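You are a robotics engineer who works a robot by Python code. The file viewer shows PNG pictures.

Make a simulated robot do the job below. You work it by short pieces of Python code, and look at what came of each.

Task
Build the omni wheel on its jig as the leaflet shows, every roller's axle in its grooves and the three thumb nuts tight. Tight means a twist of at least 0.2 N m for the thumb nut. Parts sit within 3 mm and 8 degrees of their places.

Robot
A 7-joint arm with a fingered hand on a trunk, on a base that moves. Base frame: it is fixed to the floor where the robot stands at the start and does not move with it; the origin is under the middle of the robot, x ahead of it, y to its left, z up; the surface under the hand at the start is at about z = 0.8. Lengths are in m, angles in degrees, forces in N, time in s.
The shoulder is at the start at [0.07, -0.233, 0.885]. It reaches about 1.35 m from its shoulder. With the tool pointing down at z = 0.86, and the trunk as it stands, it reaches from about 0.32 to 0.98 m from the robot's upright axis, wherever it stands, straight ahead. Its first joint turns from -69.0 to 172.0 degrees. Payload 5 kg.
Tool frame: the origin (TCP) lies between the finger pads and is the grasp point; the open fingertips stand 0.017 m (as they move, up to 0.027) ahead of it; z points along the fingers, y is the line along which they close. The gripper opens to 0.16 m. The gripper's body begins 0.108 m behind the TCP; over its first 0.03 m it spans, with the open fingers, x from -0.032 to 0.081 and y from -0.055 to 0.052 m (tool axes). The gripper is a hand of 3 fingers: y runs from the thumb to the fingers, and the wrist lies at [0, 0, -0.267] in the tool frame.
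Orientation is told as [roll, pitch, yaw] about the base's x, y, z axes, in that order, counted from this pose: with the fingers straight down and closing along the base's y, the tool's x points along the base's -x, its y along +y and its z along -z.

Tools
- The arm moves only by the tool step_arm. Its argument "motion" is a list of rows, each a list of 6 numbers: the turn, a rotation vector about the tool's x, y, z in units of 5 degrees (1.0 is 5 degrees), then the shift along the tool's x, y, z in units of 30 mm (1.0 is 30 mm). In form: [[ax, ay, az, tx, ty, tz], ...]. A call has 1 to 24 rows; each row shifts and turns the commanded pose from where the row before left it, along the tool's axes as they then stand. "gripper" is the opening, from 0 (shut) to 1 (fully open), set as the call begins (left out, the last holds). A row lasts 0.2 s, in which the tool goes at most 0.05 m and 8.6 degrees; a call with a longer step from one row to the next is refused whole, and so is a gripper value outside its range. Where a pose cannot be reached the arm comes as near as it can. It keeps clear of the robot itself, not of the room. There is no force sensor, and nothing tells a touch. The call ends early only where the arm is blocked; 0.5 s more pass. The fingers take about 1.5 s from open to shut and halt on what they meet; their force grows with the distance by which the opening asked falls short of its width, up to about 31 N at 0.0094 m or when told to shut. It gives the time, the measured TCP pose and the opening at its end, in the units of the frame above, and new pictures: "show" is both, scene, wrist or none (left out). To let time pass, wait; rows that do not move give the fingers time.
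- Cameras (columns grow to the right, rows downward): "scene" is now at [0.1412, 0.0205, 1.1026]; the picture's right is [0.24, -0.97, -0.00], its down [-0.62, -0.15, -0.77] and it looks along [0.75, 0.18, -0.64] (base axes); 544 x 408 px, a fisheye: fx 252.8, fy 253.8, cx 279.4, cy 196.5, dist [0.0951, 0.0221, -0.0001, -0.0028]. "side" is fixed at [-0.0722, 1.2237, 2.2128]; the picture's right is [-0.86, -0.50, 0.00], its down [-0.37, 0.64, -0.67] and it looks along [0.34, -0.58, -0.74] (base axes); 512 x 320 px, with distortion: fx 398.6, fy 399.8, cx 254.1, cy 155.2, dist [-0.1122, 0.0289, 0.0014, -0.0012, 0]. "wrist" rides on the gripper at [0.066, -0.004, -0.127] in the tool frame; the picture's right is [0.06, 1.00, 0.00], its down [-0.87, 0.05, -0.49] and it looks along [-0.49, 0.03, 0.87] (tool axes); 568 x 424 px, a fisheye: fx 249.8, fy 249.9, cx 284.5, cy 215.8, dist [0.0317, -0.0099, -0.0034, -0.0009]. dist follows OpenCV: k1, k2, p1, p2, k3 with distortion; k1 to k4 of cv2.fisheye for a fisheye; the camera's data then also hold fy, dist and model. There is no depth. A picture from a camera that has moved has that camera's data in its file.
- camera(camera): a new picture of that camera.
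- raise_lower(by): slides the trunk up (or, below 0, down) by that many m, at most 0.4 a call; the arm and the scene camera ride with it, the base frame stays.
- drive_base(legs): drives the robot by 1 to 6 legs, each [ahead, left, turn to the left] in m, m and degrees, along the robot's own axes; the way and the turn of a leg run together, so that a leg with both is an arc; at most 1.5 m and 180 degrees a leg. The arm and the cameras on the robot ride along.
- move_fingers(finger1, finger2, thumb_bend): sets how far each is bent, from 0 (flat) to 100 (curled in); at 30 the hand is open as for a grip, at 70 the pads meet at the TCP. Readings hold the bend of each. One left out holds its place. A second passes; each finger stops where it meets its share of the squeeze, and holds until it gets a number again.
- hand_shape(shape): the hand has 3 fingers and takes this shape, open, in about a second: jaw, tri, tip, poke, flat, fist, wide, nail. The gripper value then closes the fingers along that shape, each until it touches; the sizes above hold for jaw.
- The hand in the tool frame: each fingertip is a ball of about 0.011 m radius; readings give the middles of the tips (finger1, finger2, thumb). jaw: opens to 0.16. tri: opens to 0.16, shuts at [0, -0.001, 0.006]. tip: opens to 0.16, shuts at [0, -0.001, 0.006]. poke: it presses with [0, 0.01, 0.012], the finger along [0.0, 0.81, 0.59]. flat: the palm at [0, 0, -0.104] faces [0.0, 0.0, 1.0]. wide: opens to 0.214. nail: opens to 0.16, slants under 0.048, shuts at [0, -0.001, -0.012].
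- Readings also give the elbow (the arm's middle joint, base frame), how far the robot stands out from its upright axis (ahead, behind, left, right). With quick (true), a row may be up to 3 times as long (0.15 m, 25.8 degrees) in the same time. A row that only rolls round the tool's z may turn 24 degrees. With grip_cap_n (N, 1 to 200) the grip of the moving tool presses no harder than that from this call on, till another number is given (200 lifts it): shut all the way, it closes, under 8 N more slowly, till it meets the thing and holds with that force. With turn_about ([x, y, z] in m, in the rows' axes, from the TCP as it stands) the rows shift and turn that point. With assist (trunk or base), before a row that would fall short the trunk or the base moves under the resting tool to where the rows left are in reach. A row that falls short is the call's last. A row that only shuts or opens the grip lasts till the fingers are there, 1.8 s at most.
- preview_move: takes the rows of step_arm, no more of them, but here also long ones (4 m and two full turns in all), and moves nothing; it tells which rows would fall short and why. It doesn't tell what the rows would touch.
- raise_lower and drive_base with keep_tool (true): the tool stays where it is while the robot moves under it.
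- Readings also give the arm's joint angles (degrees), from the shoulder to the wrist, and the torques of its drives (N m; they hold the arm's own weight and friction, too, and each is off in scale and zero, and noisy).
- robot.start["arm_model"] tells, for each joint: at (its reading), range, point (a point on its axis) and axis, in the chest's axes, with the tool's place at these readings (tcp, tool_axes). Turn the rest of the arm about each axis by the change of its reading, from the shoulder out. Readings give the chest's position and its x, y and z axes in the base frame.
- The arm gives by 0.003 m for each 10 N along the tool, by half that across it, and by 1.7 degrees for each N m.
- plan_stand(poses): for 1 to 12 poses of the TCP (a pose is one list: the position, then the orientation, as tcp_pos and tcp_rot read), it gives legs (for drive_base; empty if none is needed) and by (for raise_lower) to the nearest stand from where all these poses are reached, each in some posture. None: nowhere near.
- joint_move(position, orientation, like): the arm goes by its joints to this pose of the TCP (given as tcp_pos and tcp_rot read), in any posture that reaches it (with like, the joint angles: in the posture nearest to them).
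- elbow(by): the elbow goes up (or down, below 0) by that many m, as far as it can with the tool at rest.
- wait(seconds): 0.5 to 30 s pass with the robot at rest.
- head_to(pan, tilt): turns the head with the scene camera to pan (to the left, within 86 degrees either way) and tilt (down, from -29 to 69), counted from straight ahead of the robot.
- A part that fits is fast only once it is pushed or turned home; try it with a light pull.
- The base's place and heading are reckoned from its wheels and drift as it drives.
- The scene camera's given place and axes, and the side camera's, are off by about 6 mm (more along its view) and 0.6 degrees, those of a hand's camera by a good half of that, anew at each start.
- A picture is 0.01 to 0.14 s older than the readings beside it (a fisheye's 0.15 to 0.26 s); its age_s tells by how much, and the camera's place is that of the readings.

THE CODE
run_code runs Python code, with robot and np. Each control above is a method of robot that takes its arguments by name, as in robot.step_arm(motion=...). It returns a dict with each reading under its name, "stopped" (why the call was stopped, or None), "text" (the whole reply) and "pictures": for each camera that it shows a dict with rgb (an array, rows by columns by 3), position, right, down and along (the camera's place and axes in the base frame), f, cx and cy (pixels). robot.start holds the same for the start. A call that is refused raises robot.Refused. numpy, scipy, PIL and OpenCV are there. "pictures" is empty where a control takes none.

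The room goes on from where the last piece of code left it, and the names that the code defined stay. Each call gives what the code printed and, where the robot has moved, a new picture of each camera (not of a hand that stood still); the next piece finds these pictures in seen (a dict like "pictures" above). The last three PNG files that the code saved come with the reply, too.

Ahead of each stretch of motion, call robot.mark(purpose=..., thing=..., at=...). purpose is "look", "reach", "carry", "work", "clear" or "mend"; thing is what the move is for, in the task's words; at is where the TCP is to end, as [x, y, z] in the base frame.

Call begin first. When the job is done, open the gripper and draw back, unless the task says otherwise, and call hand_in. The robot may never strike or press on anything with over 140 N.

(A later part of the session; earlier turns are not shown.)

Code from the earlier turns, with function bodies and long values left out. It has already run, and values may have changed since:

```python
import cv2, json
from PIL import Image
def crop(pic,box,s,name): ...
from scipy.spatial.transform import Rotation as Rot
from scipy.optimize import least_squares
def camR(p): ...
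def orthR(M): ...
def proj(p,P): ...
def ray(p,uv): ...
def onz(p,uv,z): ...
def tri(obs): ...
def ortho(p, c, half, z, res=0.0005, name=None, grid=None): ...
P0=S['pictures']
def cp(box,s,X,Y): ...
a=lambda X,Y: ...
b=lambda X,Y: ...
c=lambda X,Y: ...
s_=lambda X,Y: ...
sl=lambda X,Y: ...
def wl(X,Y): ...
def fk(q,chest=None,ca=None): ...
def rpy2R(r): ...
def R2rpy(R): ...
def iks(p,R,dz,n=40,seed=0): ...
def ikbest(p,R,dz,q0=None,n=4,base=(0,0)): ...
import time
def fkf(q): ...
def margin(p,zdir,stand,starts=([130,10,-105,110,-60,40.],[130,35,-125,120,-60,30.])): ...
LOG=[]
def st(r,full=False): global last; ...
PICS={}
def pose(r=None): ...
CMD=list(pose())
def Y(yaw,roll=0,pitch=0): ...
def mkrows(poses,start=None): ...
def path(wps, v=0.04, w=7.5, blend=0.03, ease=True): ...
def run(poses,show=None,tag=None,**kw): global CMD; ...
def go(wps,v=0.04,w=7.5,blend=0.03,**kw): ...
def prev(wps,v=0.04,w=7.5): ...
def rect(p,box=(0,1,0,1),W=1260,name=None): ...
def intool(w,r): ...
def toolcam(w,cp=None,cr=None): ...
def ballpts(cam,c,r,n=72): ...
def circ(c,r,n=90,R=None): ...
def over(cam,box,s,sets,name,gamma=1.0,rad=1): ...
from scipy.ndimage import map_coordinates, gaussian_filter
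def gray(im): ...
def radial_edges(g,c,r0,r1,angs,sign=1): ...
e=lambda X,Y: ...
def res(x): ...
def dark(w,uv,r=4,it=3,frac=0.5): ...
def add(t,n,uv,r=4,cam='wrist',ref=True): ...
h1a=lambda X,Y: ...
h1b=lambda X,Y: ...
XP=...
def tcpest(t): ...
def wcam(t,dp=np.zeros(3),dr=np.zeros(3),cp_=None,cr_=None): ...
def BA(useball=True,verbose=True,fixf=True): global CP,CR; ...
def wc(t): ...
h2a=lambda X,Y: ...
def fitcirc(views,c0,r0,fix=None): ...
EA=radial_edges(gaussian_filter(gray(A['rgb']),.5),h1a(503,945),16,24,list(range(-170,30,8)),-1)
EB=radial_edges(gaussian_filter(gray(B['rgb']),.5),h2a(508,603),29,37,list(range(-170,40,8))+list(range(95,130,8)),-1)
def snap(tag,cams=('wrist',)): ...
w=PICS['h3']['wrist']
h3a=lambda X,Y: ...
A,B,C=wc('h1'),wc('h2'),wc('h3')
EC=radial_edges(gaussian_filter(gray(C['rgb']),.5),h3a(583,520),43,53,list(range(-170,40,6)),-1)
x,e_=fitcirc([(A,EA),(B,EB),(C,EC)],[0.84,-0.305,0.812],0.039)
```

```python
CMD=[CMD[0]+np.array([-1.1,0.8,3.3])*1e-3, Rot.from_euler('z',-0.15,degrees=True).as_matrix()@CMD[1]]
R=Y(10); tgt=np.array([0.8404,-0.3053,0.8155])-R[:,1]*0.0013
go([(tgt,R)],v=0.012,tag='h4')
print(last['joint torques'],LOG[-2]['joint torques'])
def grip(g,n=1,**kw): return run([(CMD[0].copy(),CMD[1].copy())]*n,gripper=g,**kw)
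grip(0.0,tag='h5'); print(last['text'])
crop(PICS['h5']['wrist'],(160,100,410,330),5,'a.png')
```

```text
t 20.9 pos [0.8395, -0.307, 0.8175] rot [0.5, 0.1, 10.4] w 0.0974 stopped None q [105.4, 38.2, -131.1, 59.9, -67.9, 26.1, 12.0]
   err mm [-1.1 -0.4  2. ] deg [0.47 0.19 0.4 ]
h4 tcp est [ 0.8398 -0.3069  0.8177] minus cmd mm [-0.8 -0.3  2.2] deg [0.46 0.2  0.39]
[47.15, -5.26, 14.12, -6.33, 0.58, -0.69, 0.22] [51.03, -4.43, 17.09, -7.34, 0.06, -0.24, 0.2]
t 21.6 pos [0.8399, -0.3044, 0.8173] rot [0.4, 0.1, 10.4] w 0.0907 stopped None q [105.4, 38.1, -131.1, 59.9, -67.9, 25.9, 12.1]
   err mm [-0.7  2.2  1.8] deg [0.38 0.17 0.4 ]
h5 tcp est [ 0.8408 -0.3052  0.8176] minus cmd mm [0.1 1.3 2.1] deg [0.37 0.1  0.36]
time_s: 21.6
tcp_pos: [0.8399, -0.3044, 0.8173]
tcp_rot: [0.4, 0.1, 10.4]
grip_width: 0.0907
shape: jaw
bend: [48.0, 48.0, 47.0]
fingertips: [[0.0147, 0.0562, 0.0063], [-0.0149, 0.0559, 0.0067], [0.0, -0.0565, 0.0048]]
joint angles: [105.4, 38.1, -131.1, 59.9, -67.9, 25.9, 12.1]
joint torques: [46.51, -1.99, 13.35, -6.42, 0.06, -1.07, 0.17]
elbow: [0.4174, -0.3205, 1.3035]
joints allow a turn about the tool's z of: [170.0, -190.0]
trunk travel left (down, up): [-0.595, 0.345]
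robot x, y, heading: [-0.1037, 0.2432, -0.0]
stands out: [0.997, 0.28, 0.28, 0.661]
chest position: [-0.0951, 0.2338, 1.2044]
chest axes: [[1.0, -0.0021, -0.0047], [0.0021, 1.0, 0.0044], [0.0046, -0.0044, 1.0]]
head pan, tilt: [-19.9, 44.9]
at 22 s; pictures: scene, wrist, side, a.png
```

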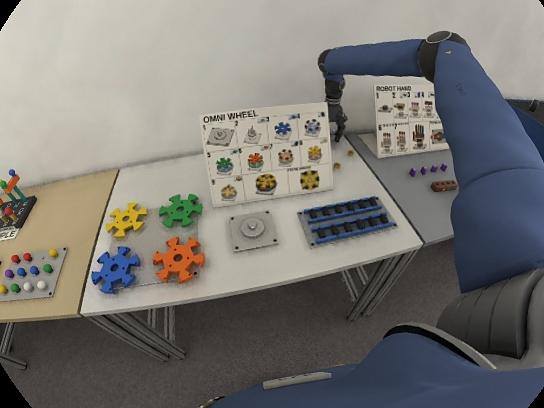

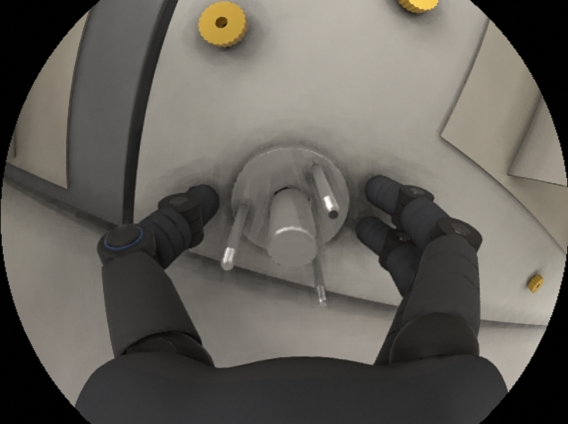

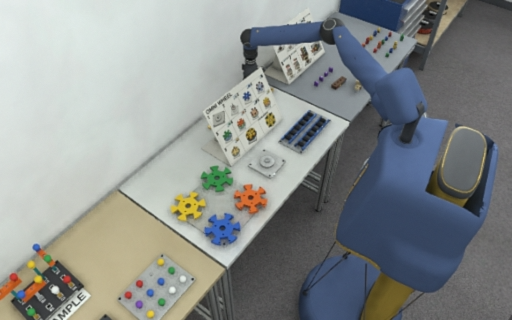

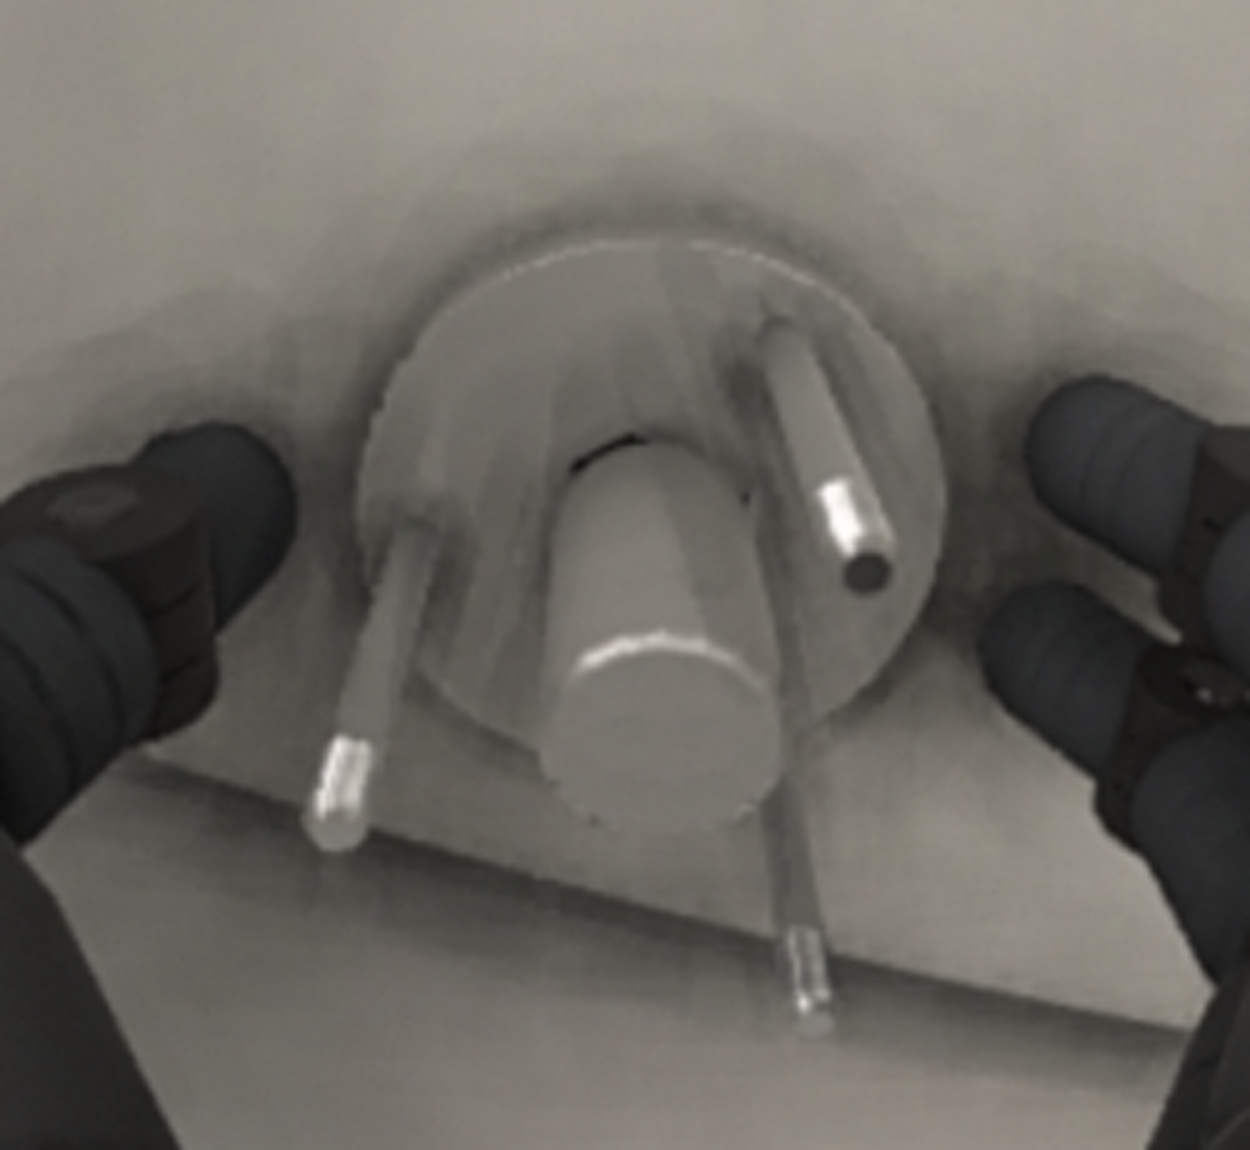

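```python
p=CMD[0]+[0,0,0.0032]
run([(p,CMD[1])]*4,gripper=0.0,tag='h6'); print(last['text'])
crop(PICS['h6']['wrist'],(160,100,410,330),5,'a.png')
```

```text
t 22.9 pos [0.8397, -0.3061, 0.8191] rot [0.3, 0.3, 10.4] w 0.0714 stopped None q [105.5, 38.2, -131.0, 60.1, -68.0, 25.9, 12.1]
   err mm [-0.9  0.5  0.4] deg [0.24 0.35 0.4 ]
h6 tcp est [ 0.84   -0.3053  0.819 ] minus cmd mm [-0.6  1.2  0.3] deg [0.31 0.29 0.38]
time_s: 22.9
tcp_pos: [0.8397, -0.3061, 0.8191]
tcp_rot: [0.3, 0.3, 10.4]
grip_width: 0.0714
shape: jaw
bend: [53.0, 52.0, 52.0]
fingertips: [[0.0146, 0.0453, 0.0064], [-0.0149, 0.0465, 0.0058], [0.0003, -0.0488, 0.0053]]
joint angles: [105.5, 38.2, -131.0, 60.1, -68.0, 25.9, 12.1]
joint torques: [49.98, -3.58, 14.17, -7.16, 0.1, -0.84, 0.15]
elbow: [0.4153, -0.3197, 1.3044]
joints allow a turn about the tool's z of: [170.0, -190.0]
trunk travel left (down, up): [-0.595, 0.345]
robot x, y, heading: [-0.1037, 0.2431, -0.0]
stands out: [0.997, 0.28, 0.28, 0.661]
chest position: [-0.0948, 0.2336, 1.2044]
chest axes: [[1.0, -0.0022, -0.0049], [0.0022, 1.0, 0.0046], [0.0049, -0.0046, 1.0]]
head pan, tilt: [-19.9, 44.9]
at 23 s; pictures: scene, wrist, side, a.png
```

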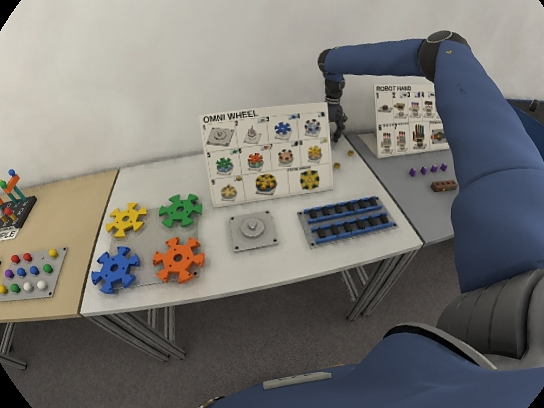

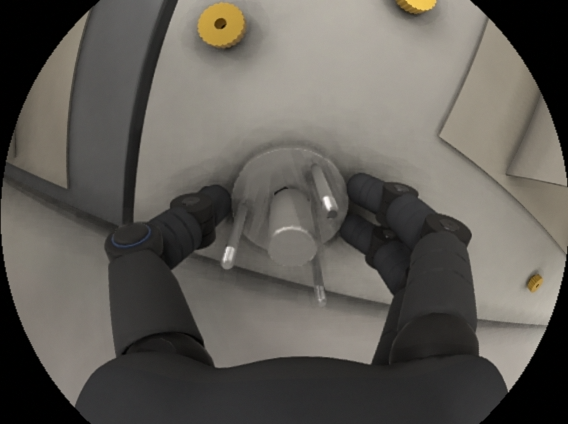

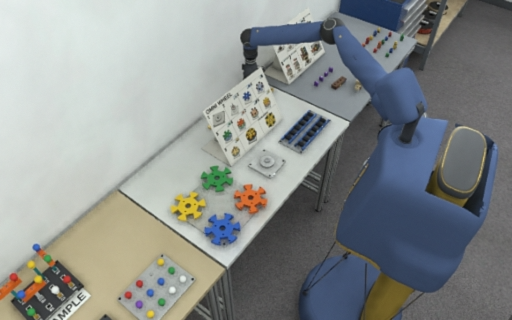

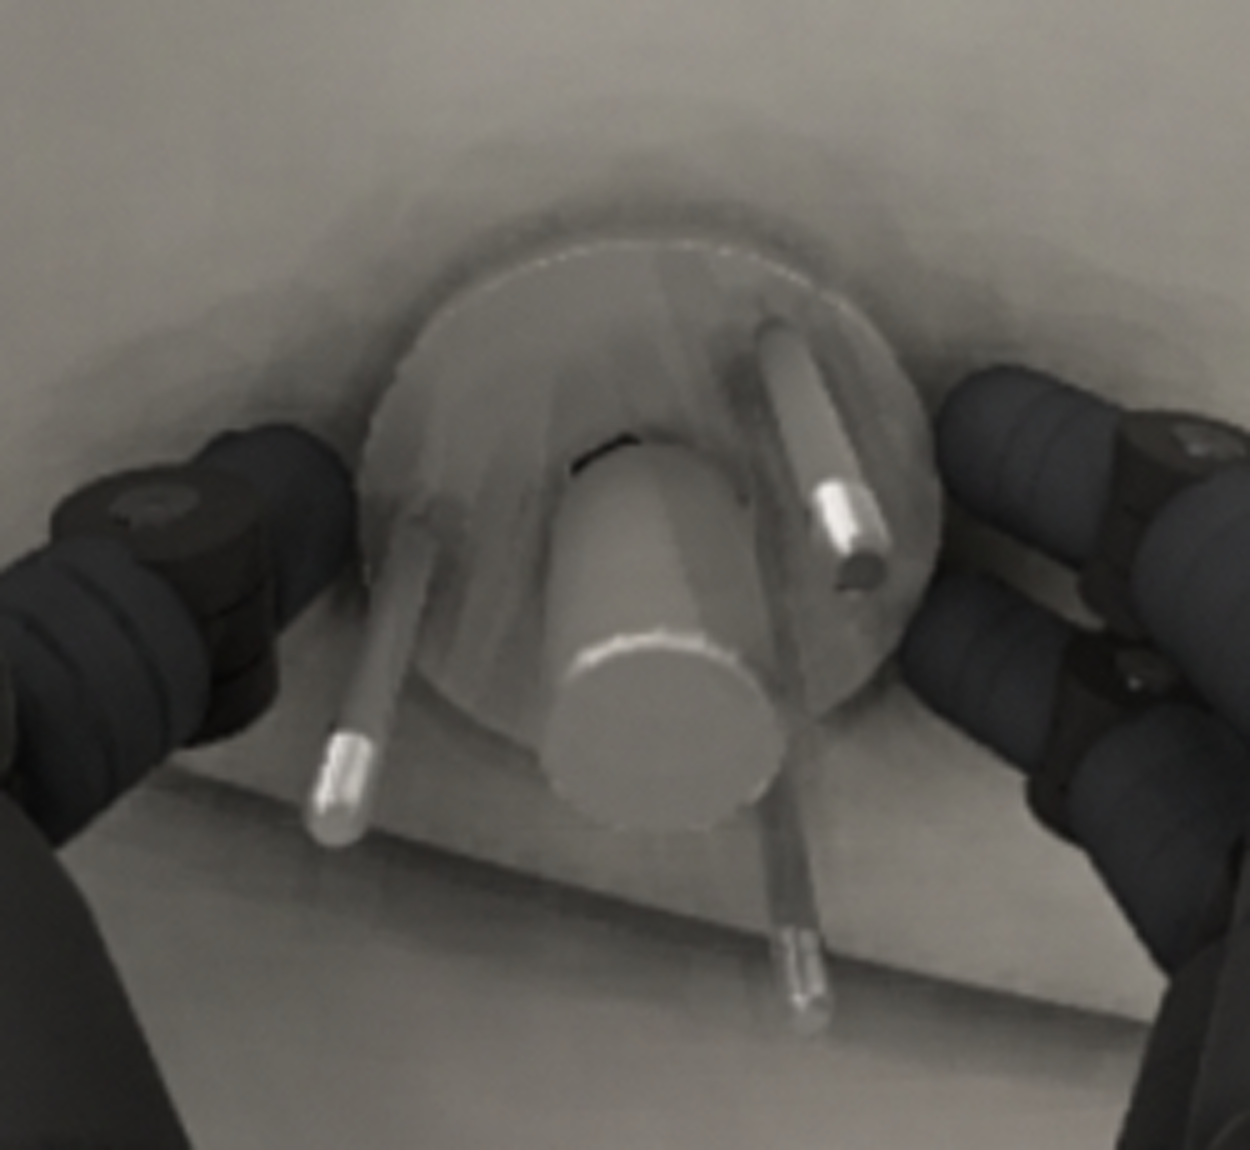

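```python
robot.mark(purpose='carry',thing='hub',at=[0.50,0.127,0.84])
go([(CMD[0]+[0,0,0.03],CMD[1]),(np.array([0.80,-0.315,0.895]),CMD[1])],v=0.025,tag='h7'); print(last['fingertips'])
crop(PICS['h7']['wrist'],(160,100,410,330),5,'a.png')
```

```text
t 24.4 pos [0.7981, -0.3147, 0.895] rot [-0.1, 0.1, 10.3] w 0.0666 stopped None q [112.9, 43.2, -129.9, 68.9, -73.6, 23.4, 12.9]
   err mm [-1.9  0.3  0. ] deg [-0.12  0.08  0.3 ]
h7 tcp est [ 0.7996 -0.3154  0.895 ] minus cmd mm [-0.4 -0.4  0. ] deg [-0.11  0.05  0.33]
[[0.015, 0.0437, 0.0054], [-0.0154, 0.0432, 0.0059], [-0.0001, -0.044, 0.0044]]
at 24 s; pictures: scene, wrist, side, a.png
```

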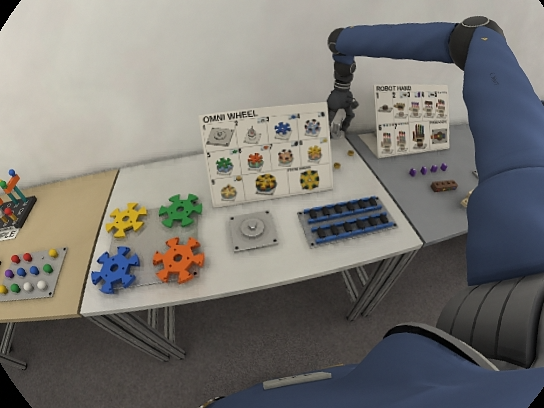

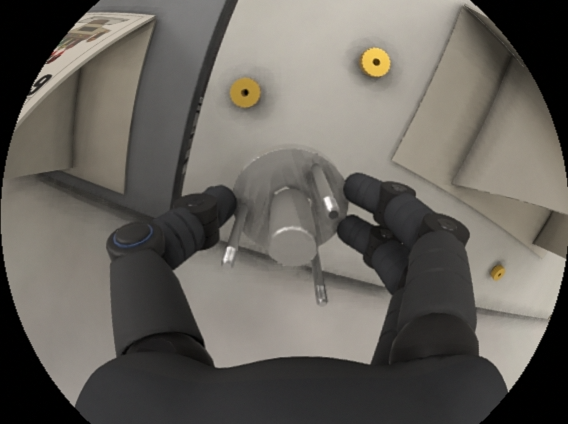

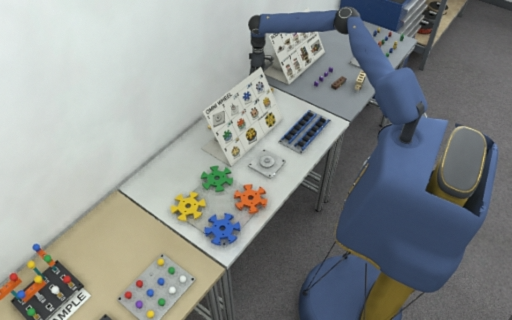

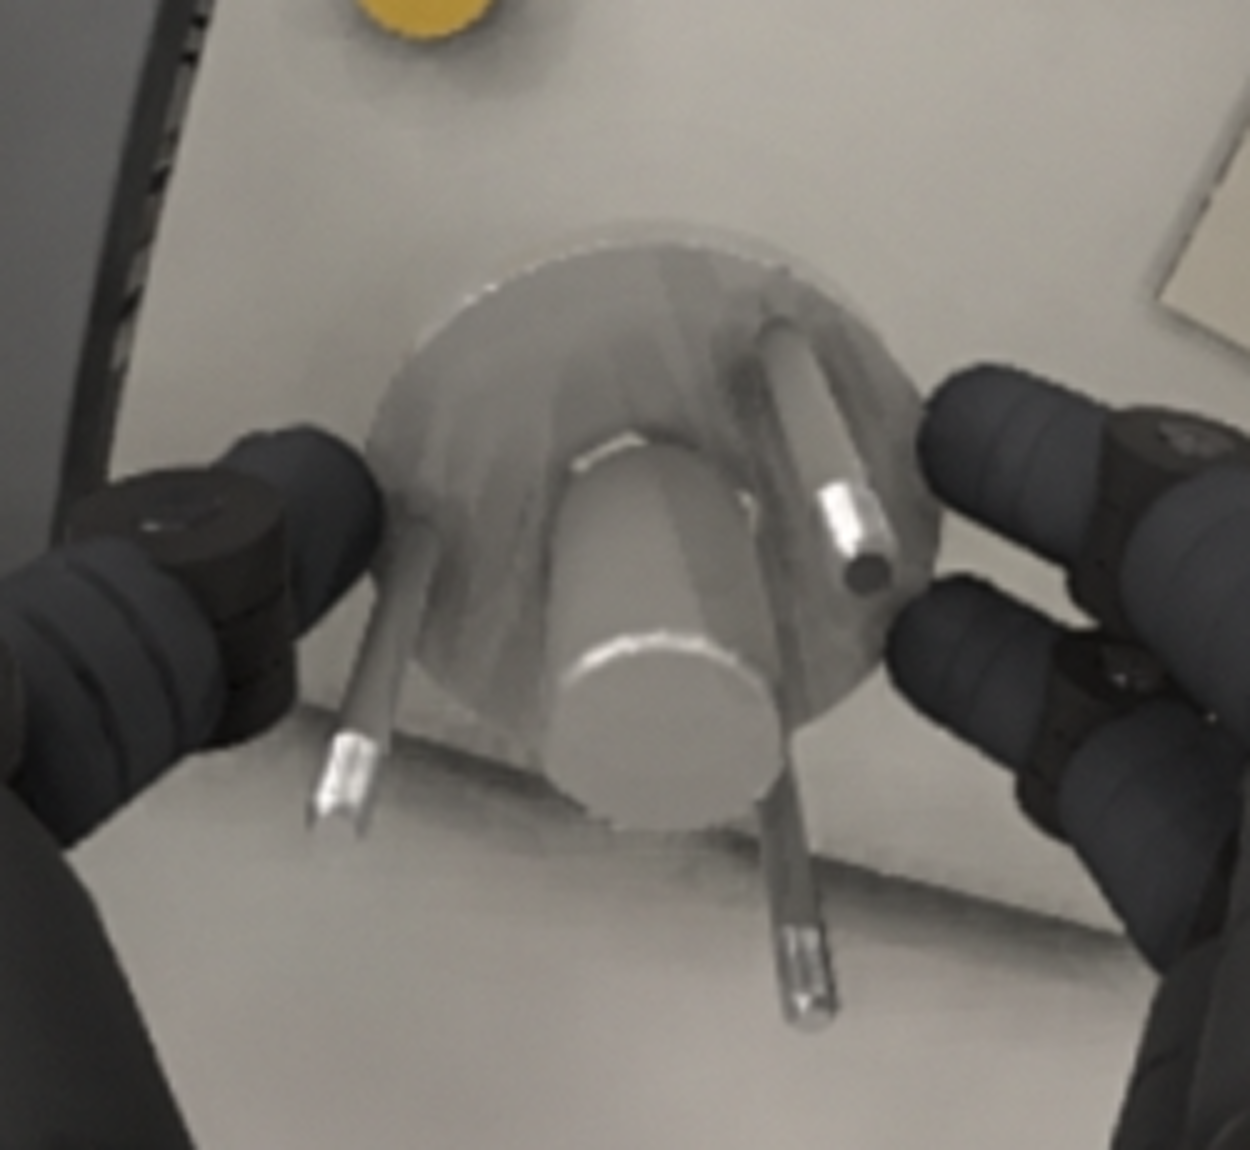

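```python
W=[((0.68,-0.32,0.905),Y(5)),((0.50,-0.28,0.905),Y(-5)),((0.485,-0.10,0.905),Y(-20))]
prev(W+[((0.50,0.127,0.88),Y(-41))])
go(W,v=0.04,blend=0.08,tag='h8'); print(last['fingertips'])
crop(PICS['h8']['wrist'],(100,0,500,330),3,'a.png')
```

```text
every row is in reach
fingertips at the last pose, as now bent (base frame): [[0.514, 0.169, 0.872], [0.537, 0.15, 0.872], [0.468, 0.092, 0.874]]
t 27.7 pos [0.4826, -0.1014, 0.9027] rot [-0.1, 0.0, -19.9] w 0.0661 stopped None q [122.1, 57.1, -122.7, 128.9, -75.9, 9.8, 87.7]
   err mm [-2.4 -1.4 -2.3] deg [-0.09  0.03  0.1 ]
h8 tcp est [ 0.4827 -0.1016  0.9037] minus cmd mm [-2.3 -1.6 -1.3] deg [-0.09  0.09  0.15]
[[0.015, 0.0437, 0.0054], [-0.0154, 0.0432, 0.0059], [-0.0001, -0.044, 0.0044]]
at 28 s; pictures: scene, wrist, side, a.png
```

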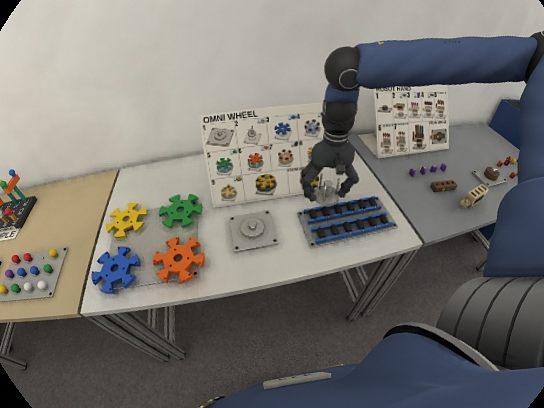

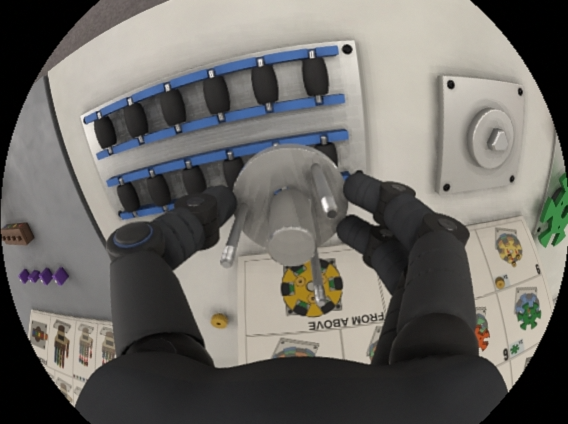

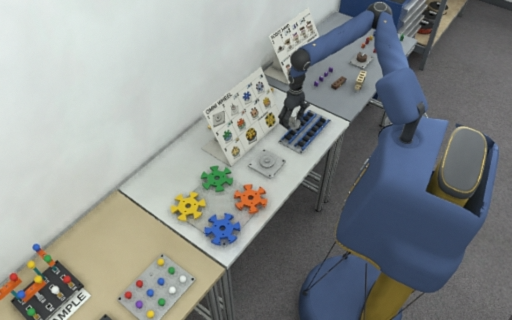

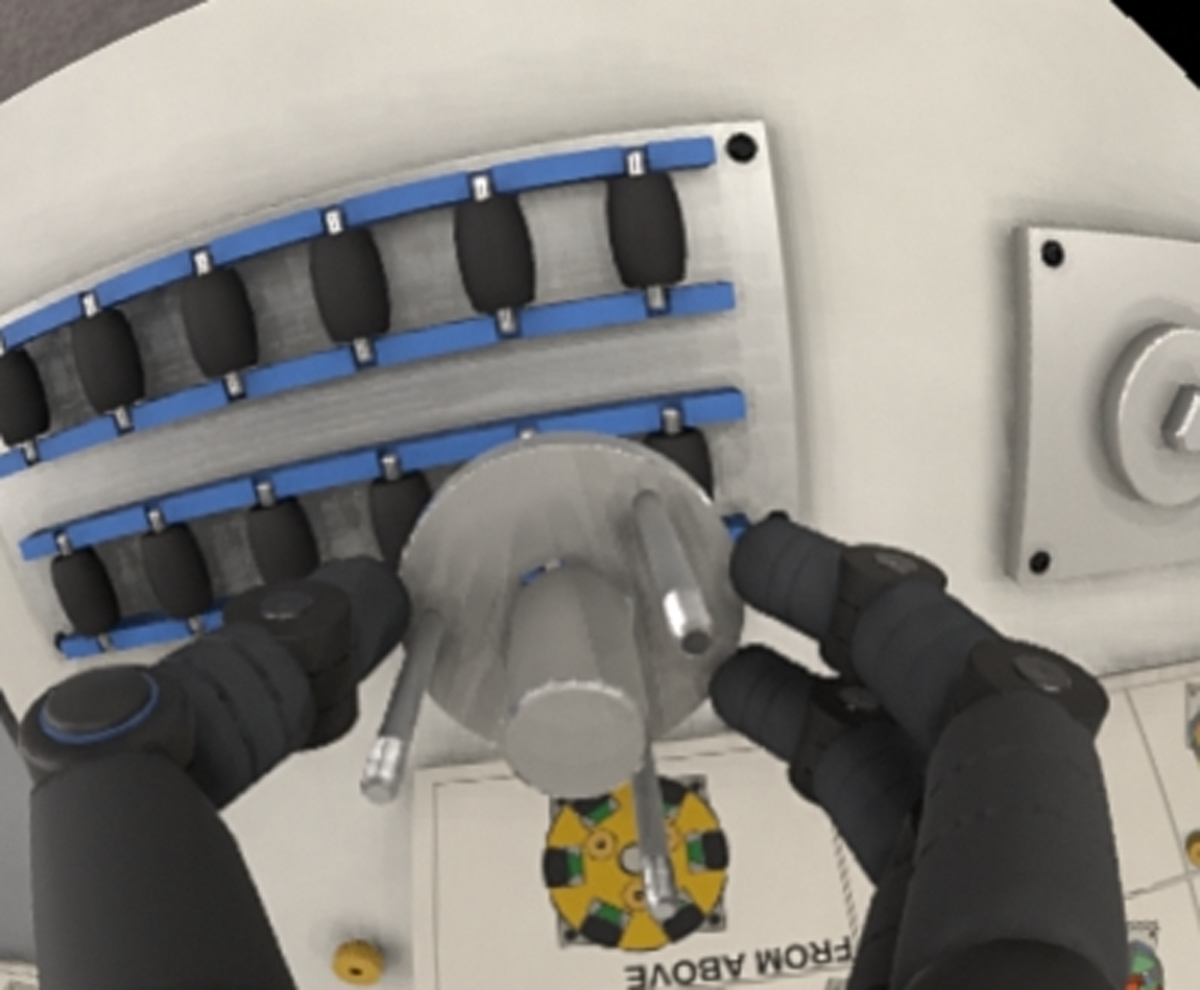

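```python
for n,u,r in [('jNR',(450.5,84.3),6),('jFR',(446,187),5.5),('jNL',(520.5,92),4),('jFL',(511.5,178.5),4),('rNL',(346.5,48.5),8)]: print(n,u,add('h8',n,u,r))
go([((0.503,0.128,0.895),Y(-41))],v=0.04,tag='h9'); print(last['fingertips'])
crop(PICS['h9']['wrist'],(120,20,470,340),4,'a.png');crop(PICS['h8']['wrist'],(430,60,540,210),8,'b.png')
```

```text
jNR (450.5, 84.3) [450.3678  84.1922]
jFR (446, 187) [446.0965 187.0606]
jNL (520.5, 92) [519.8296  91.3349]
jFL (511.5, 178.5) [511.5348 178.5028]
rNL (346.5, 48.5) [346.6736  48.9094]
t 29.5 pos [0.4997, 0.1275, 0.8929] rot [-0.1, 0.0, -40.7] w 0.0066 stopped None q [114.5, 32.5, -114.1, 126.2, -69.9, 10.5, 131.8]
   err mm [-3.3 -0.5 -2.1] deg [-0.08  0.07  0.3 ]
h9 tcp est [0.5003 0.1267 0.8934] minus cmd mm [-2.7 -1.3 -1.6] deg [-0.05  0.06  0.29]
[[0.0145, 0.0142, 0.0063], [-0.0147, 0.0138, 0.0053], [-0.0005, -0.0144, 0.0048]]
at 30 s; pictures: scene, wrist, side, a.png, b.png
```

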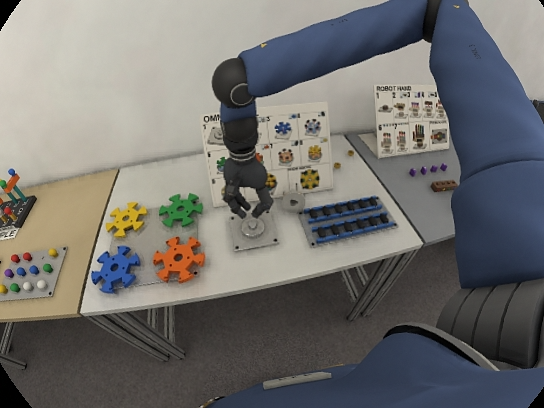

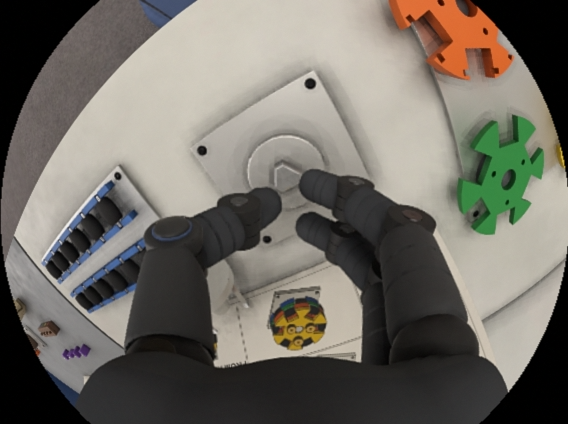

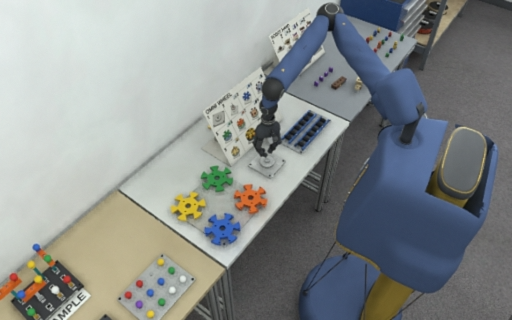

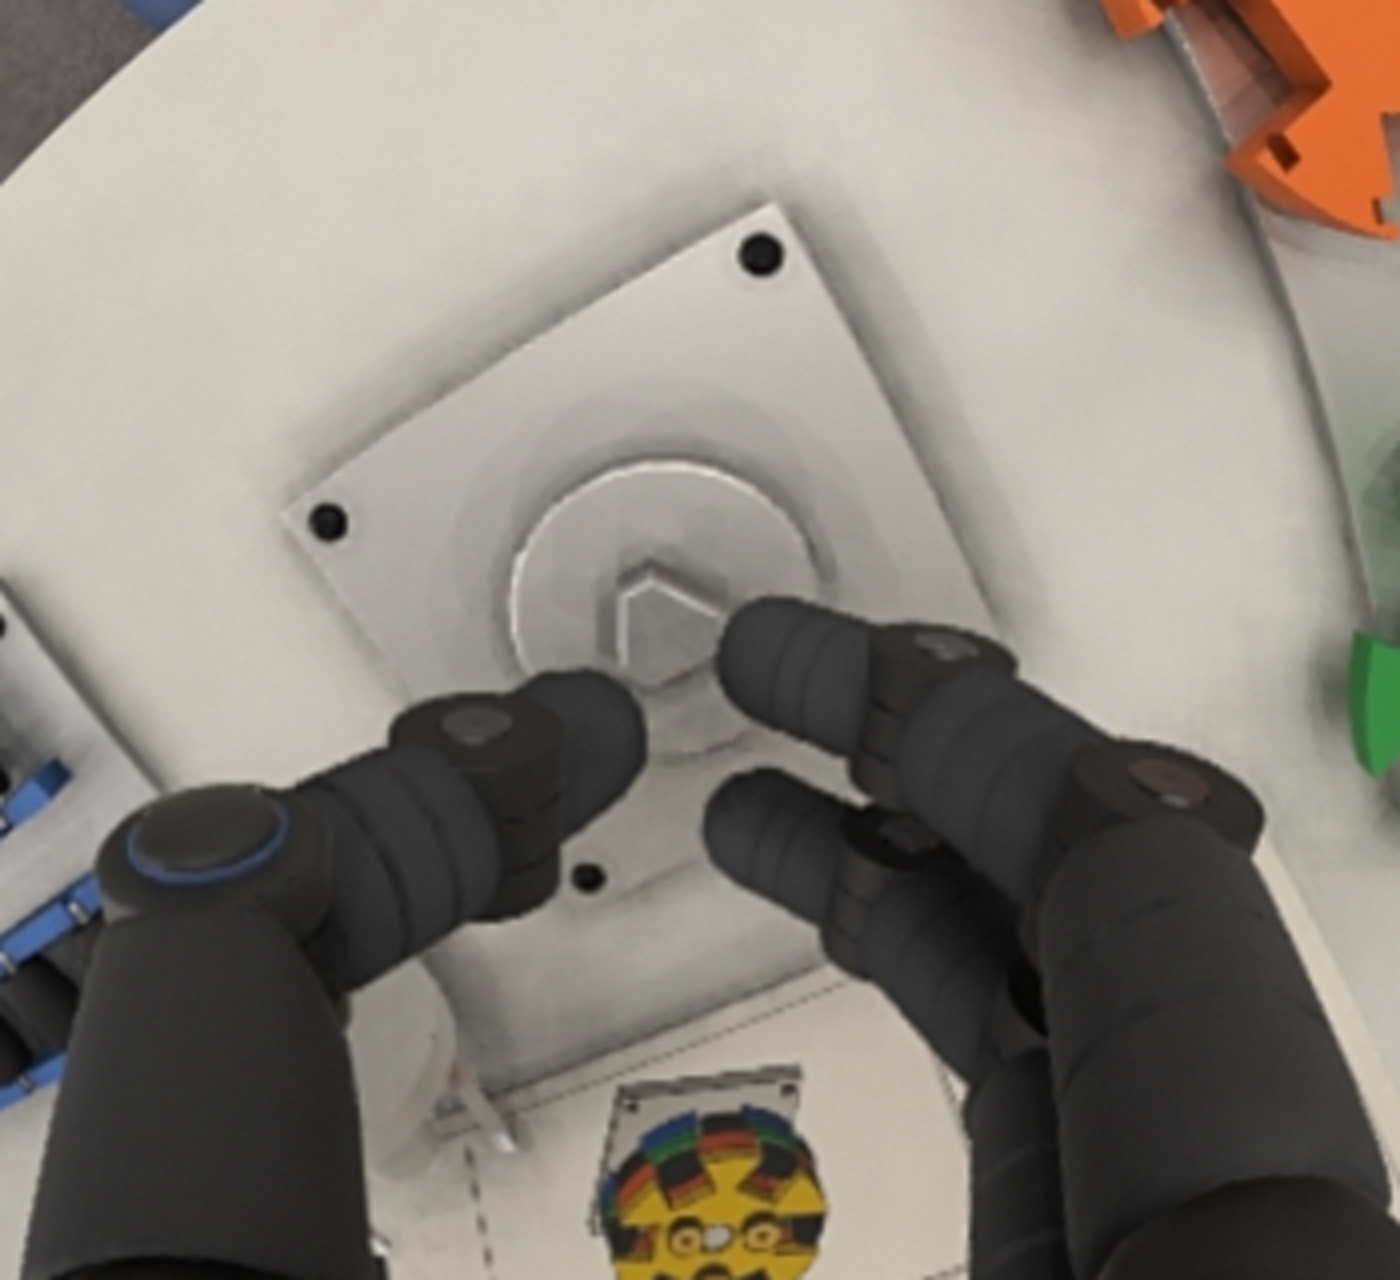

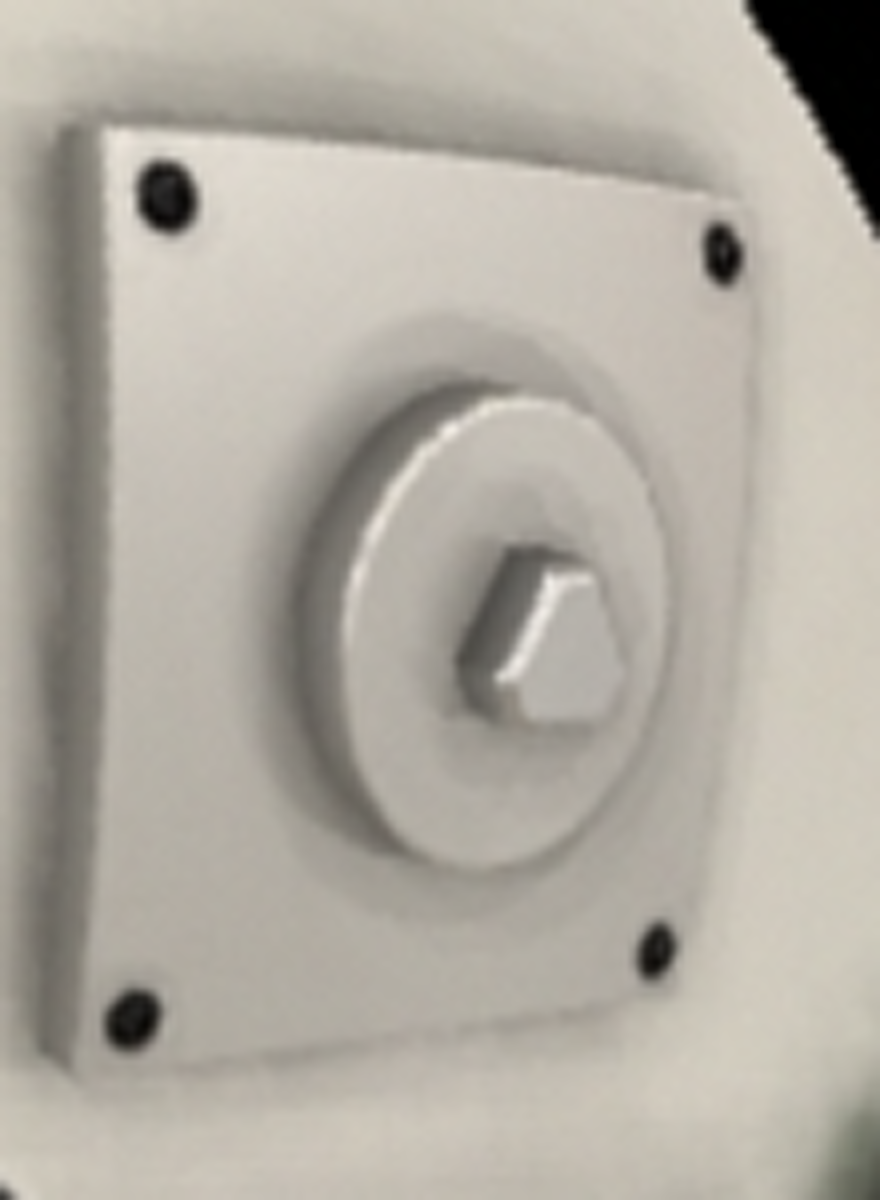

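```python
PICS['h9']['scene']=seen['scene'];PICS['h9']['side']=seen['side']
crop(seen['scene'],(255,165,345,250),12,'a.png'); crop(seen['side'],(230,100,330,185),12,'b.png')
im=seen['wrist']['rgb']; crop((255*(im/255.)**0.8).astype(np.uint8),(170,230,290,350),9,'c.png')
```

```text
at 30 s; pictures: a.png, b.png, c.png
```

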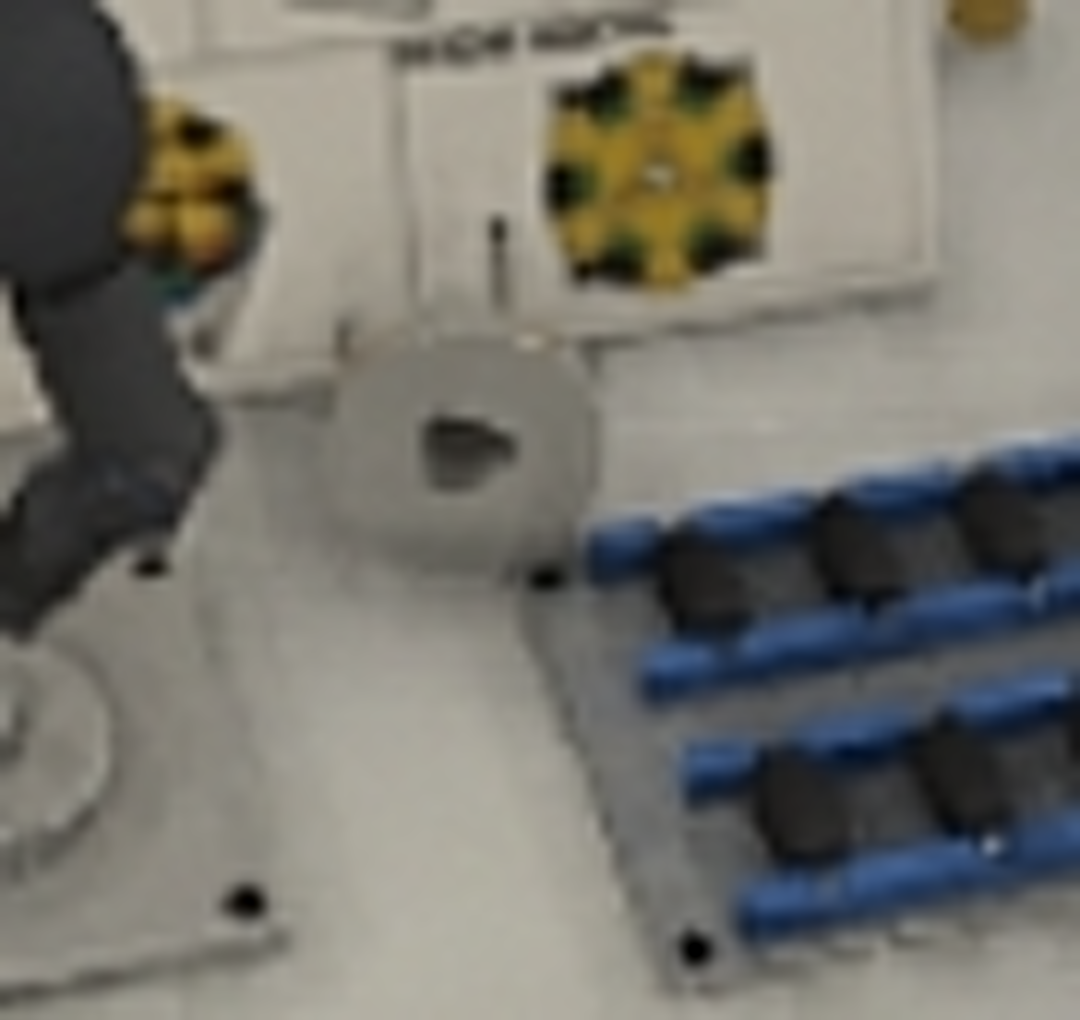

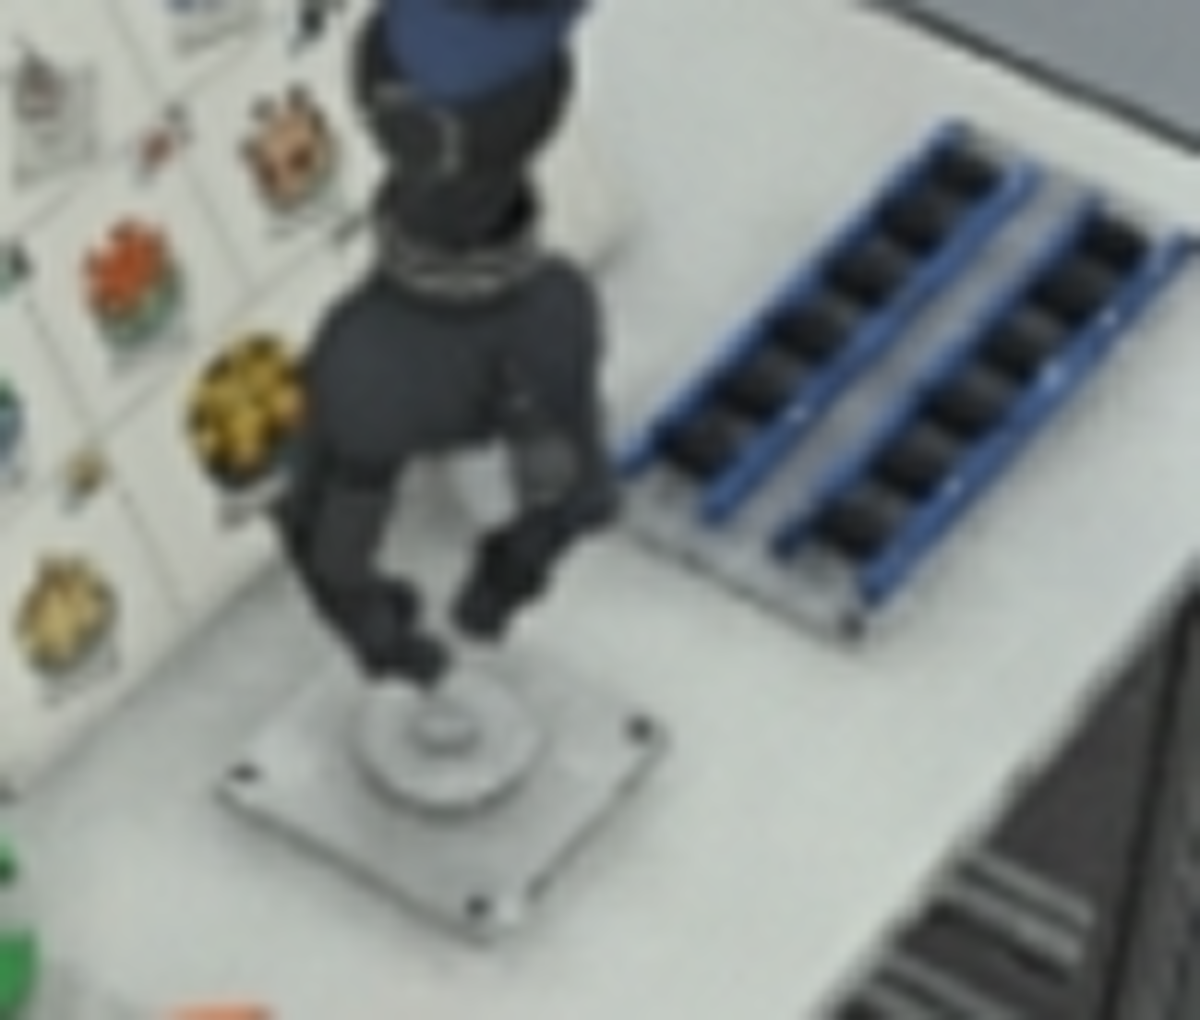

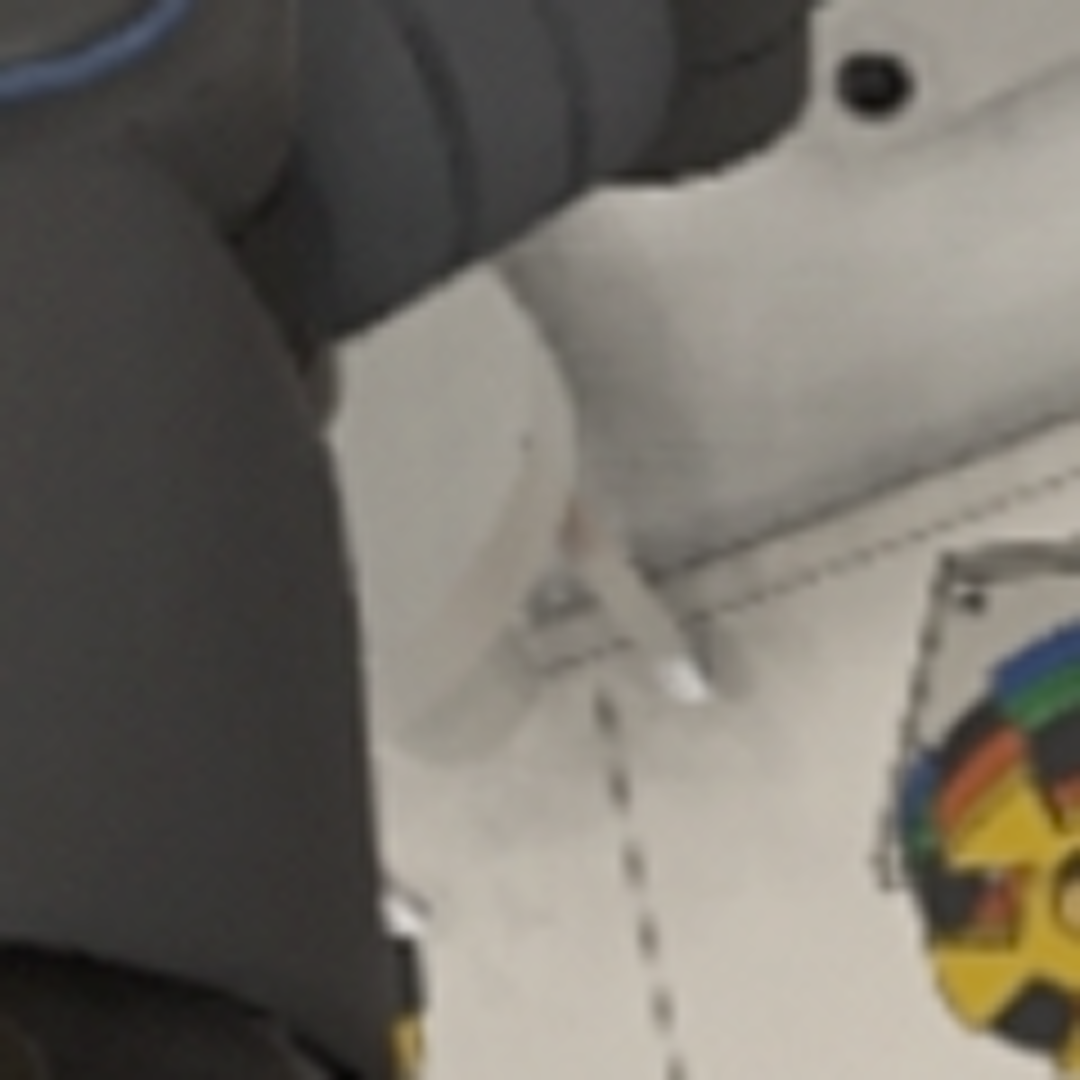

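```python
h9a=lambda X,Y:cp((120,20),4,X,Y)
for n,u,r in [('jNL',h9a(760,255),8),('jNR',h9a(328,522),7),('jFR',h9a(588,878),6)]: print(n,u,add('h9',n,u,r))
add('h9','rNL',(118.5,176),5)
for n,u,r in [('n1',(376,62),6),('n2',(245.5,92.5),6)]: add('h7',n,u,r)
XP['jNR']=[0.44,0.077,0.81];XP['rNL']=[0.39,-0.02,0.805];XP['jNL']=[0.45,0.19,0.81]
BA()
# scene camera correction from jig screws etc.
d=np.abs(PICS['h9']['scene']['rgb'].astype(int)-0)
sA=seen['scene']; 
print(sA['position'])
for n in ('jFR','jNR','jNL','rNL','n1','n2'):
    u=proj(sA,XP[n])[0]; print(n,u,dark(sA,u,3)-u)
print('hub by scene',onz(sA,cp((255,165),12,462,452),0.837))
sd0=P0['side']['rgb'].astype(int); print('leaflet side diff',np.abs(sd0[110:160,200:245]-seen['side']['rgb'][110:160,200:245]).mean())
Image.fromarray(np.hstack([cv2.resize(x[60:170,195:335],None,fx=5,fy=5,interpolation=cv2.INTER_CUBIC) for x in (P0['side']['rgb'],seen['side']['rgb'])])).save('a.png')
```

```text
jNL [309.625  83.375] [309.8721  83.2703]
jNR [201.625 150.125] [201.6716 150.1429]
jFR [266.625 239.125] [266.606  238.9854]
cam off mm [ 5.2 -3.5 -9.5] +- [0.4 0.5 0.7] rot [ 0.04  0.46 -0.09] +- [0.12 0.13 0.09] r [0.0101 0.0116] cost 19.8
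foot [ 0.7668 -0.2167  0.7989] [0.5 0.8 1.8]
jFL [0.5612 0.1746 0.8142] [0.8 0.7 1.2]
jFR [0.5483 0.0637 0.8134] [0.7 0.6 1. ]
jNL [0.4504 0.1874 0.8149] [0.7 0.7 1.3]
jNR [0.4374 0.0767 0.8139] [0.6 0.7 1.1]
n1 [ 0.6849 -0.2681  0.8136] [0.6 0.7 1.9]
n2 [ 0.7414 -0.3687  0.8083] [0.6 0.7 2. ]
n3 [0.8687 0.0555 0.8134] [0.9 1.9 1.9]
rNL [ 0.3909 -0.0213  0.8076] [0.6 0.8 1.1]
h1 [-0.1  0.1  0.8] [ 0.08  0.   -0.03] px 0.14
h2 [-0.2  0.4 -1.4] [-0.09  0.03  0.03] px 0.23
h3 [-0.1  0.2  1.3] [0.06 0.   0.  ] px 0.14
h7 [ 0.3 -0.6 -0.5] [-0.02 -0.02  0.  ] px 0.08
h8 [ 0.1 -0.1 -0.5] [-0.03 -0.    0.04] px 0.07
h9 [0.2 0.3 0.3] [ 0.   -0.   -0.04] px 0.06
s0 [-1.2 -3.3 -0. ] [-0.01  0.   -0.01] px 0.04
s1 [-0.1 -0.1  0.1] [-0.01  0.01  0.01] px 0.03
[0.0349 0.2055 1.4123]
jFR [266.2528 210.8071] [-0.8249 -2.2688]
jNR [273.8969 239.0222] [1.1343 0.701 ]
jNL [235.4575 246.0338] [1.1906 1.0546]
rNL [311.4014 242.9616] [1.0721 0.6789]
n1 [336.6902 163.7121] [0.0352 0.5078]
n2 [350.4137 152.114 ] [ 0.0433 -0.3191]
hub by scene [[ 0.5332 -0.0207  0.837 ]]
leaflet side diff 9.08562962962963
at 30 s; pictures: a.png
```

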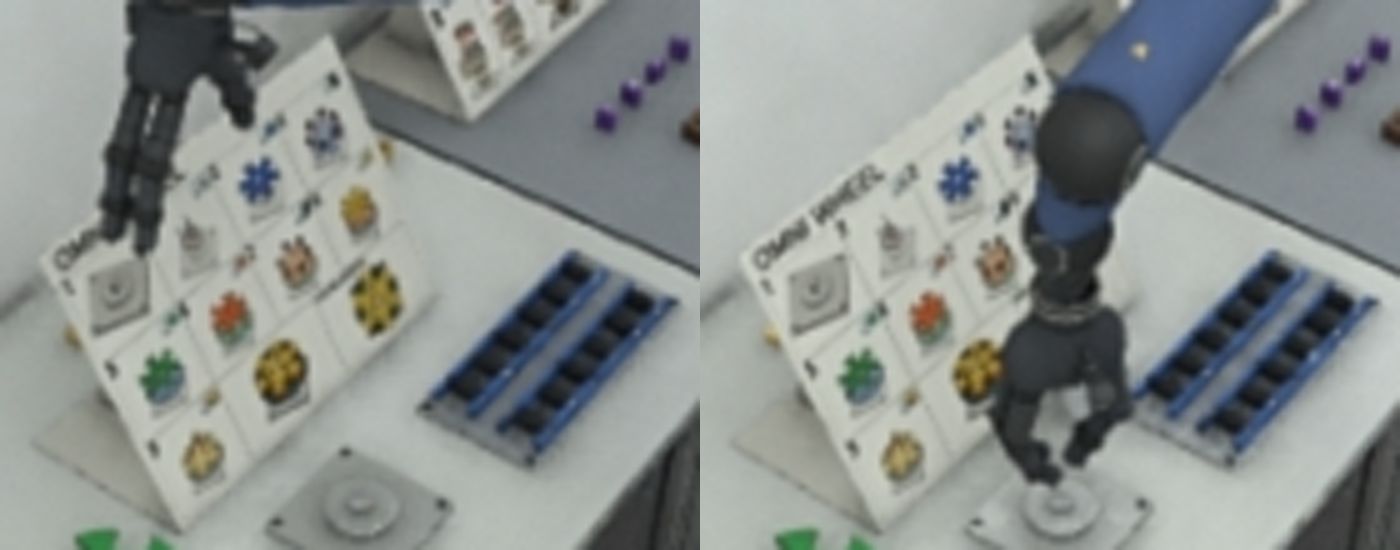

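```python
robot.mark(purpose='mend',thing='hub',at=[0.54,-0.02,0.868])
W=[((0.50,0.09,0.93),Y(-10)),((0.53,-0.02,0.94),Y(80))]
prev(W)
go(W,v=0.04,w=8.3,gripper=0.3,tag='m1'); print(last['fingertips'],last['elbow'])
crop(PICS['m1']['wrist'],(170,50,400,260),6,'a.png')
```

```text
every row is in reach
fingertips at the last pose, as now bent (base frame): [[0.513, -0.033, 0.931], [0.519, -0.004, 0.931], [0.542, -0.023, 0.933]]
t 33.3 pos [0.528, -0.021, 0.9393] rot [-0.2, 0.0, 80.5] w 0.0466 stopped None q [125.1, 45.6, -124.0, 124.7, -70.5, 14.9, -6.0]
   err mm [-2.  -1.  -0.7] deg [-0.03 -0.2   0.5 ]
m1 tcp est [ 0.5282 -0.021   0.9395] minus cmd mm [-1.8 -1.  -0.5] deg [-0.04 -0.18  0.5 ]
[[0.0152, 0.0344, 0.0073], [-0.0152, 0.0358, 0.0073], [-0.0009, -0.0354, 0.0051]] [0.3202, -0.3733, 1.4281]
at 33 s; pictures: scene, wrist, side, a.png
```

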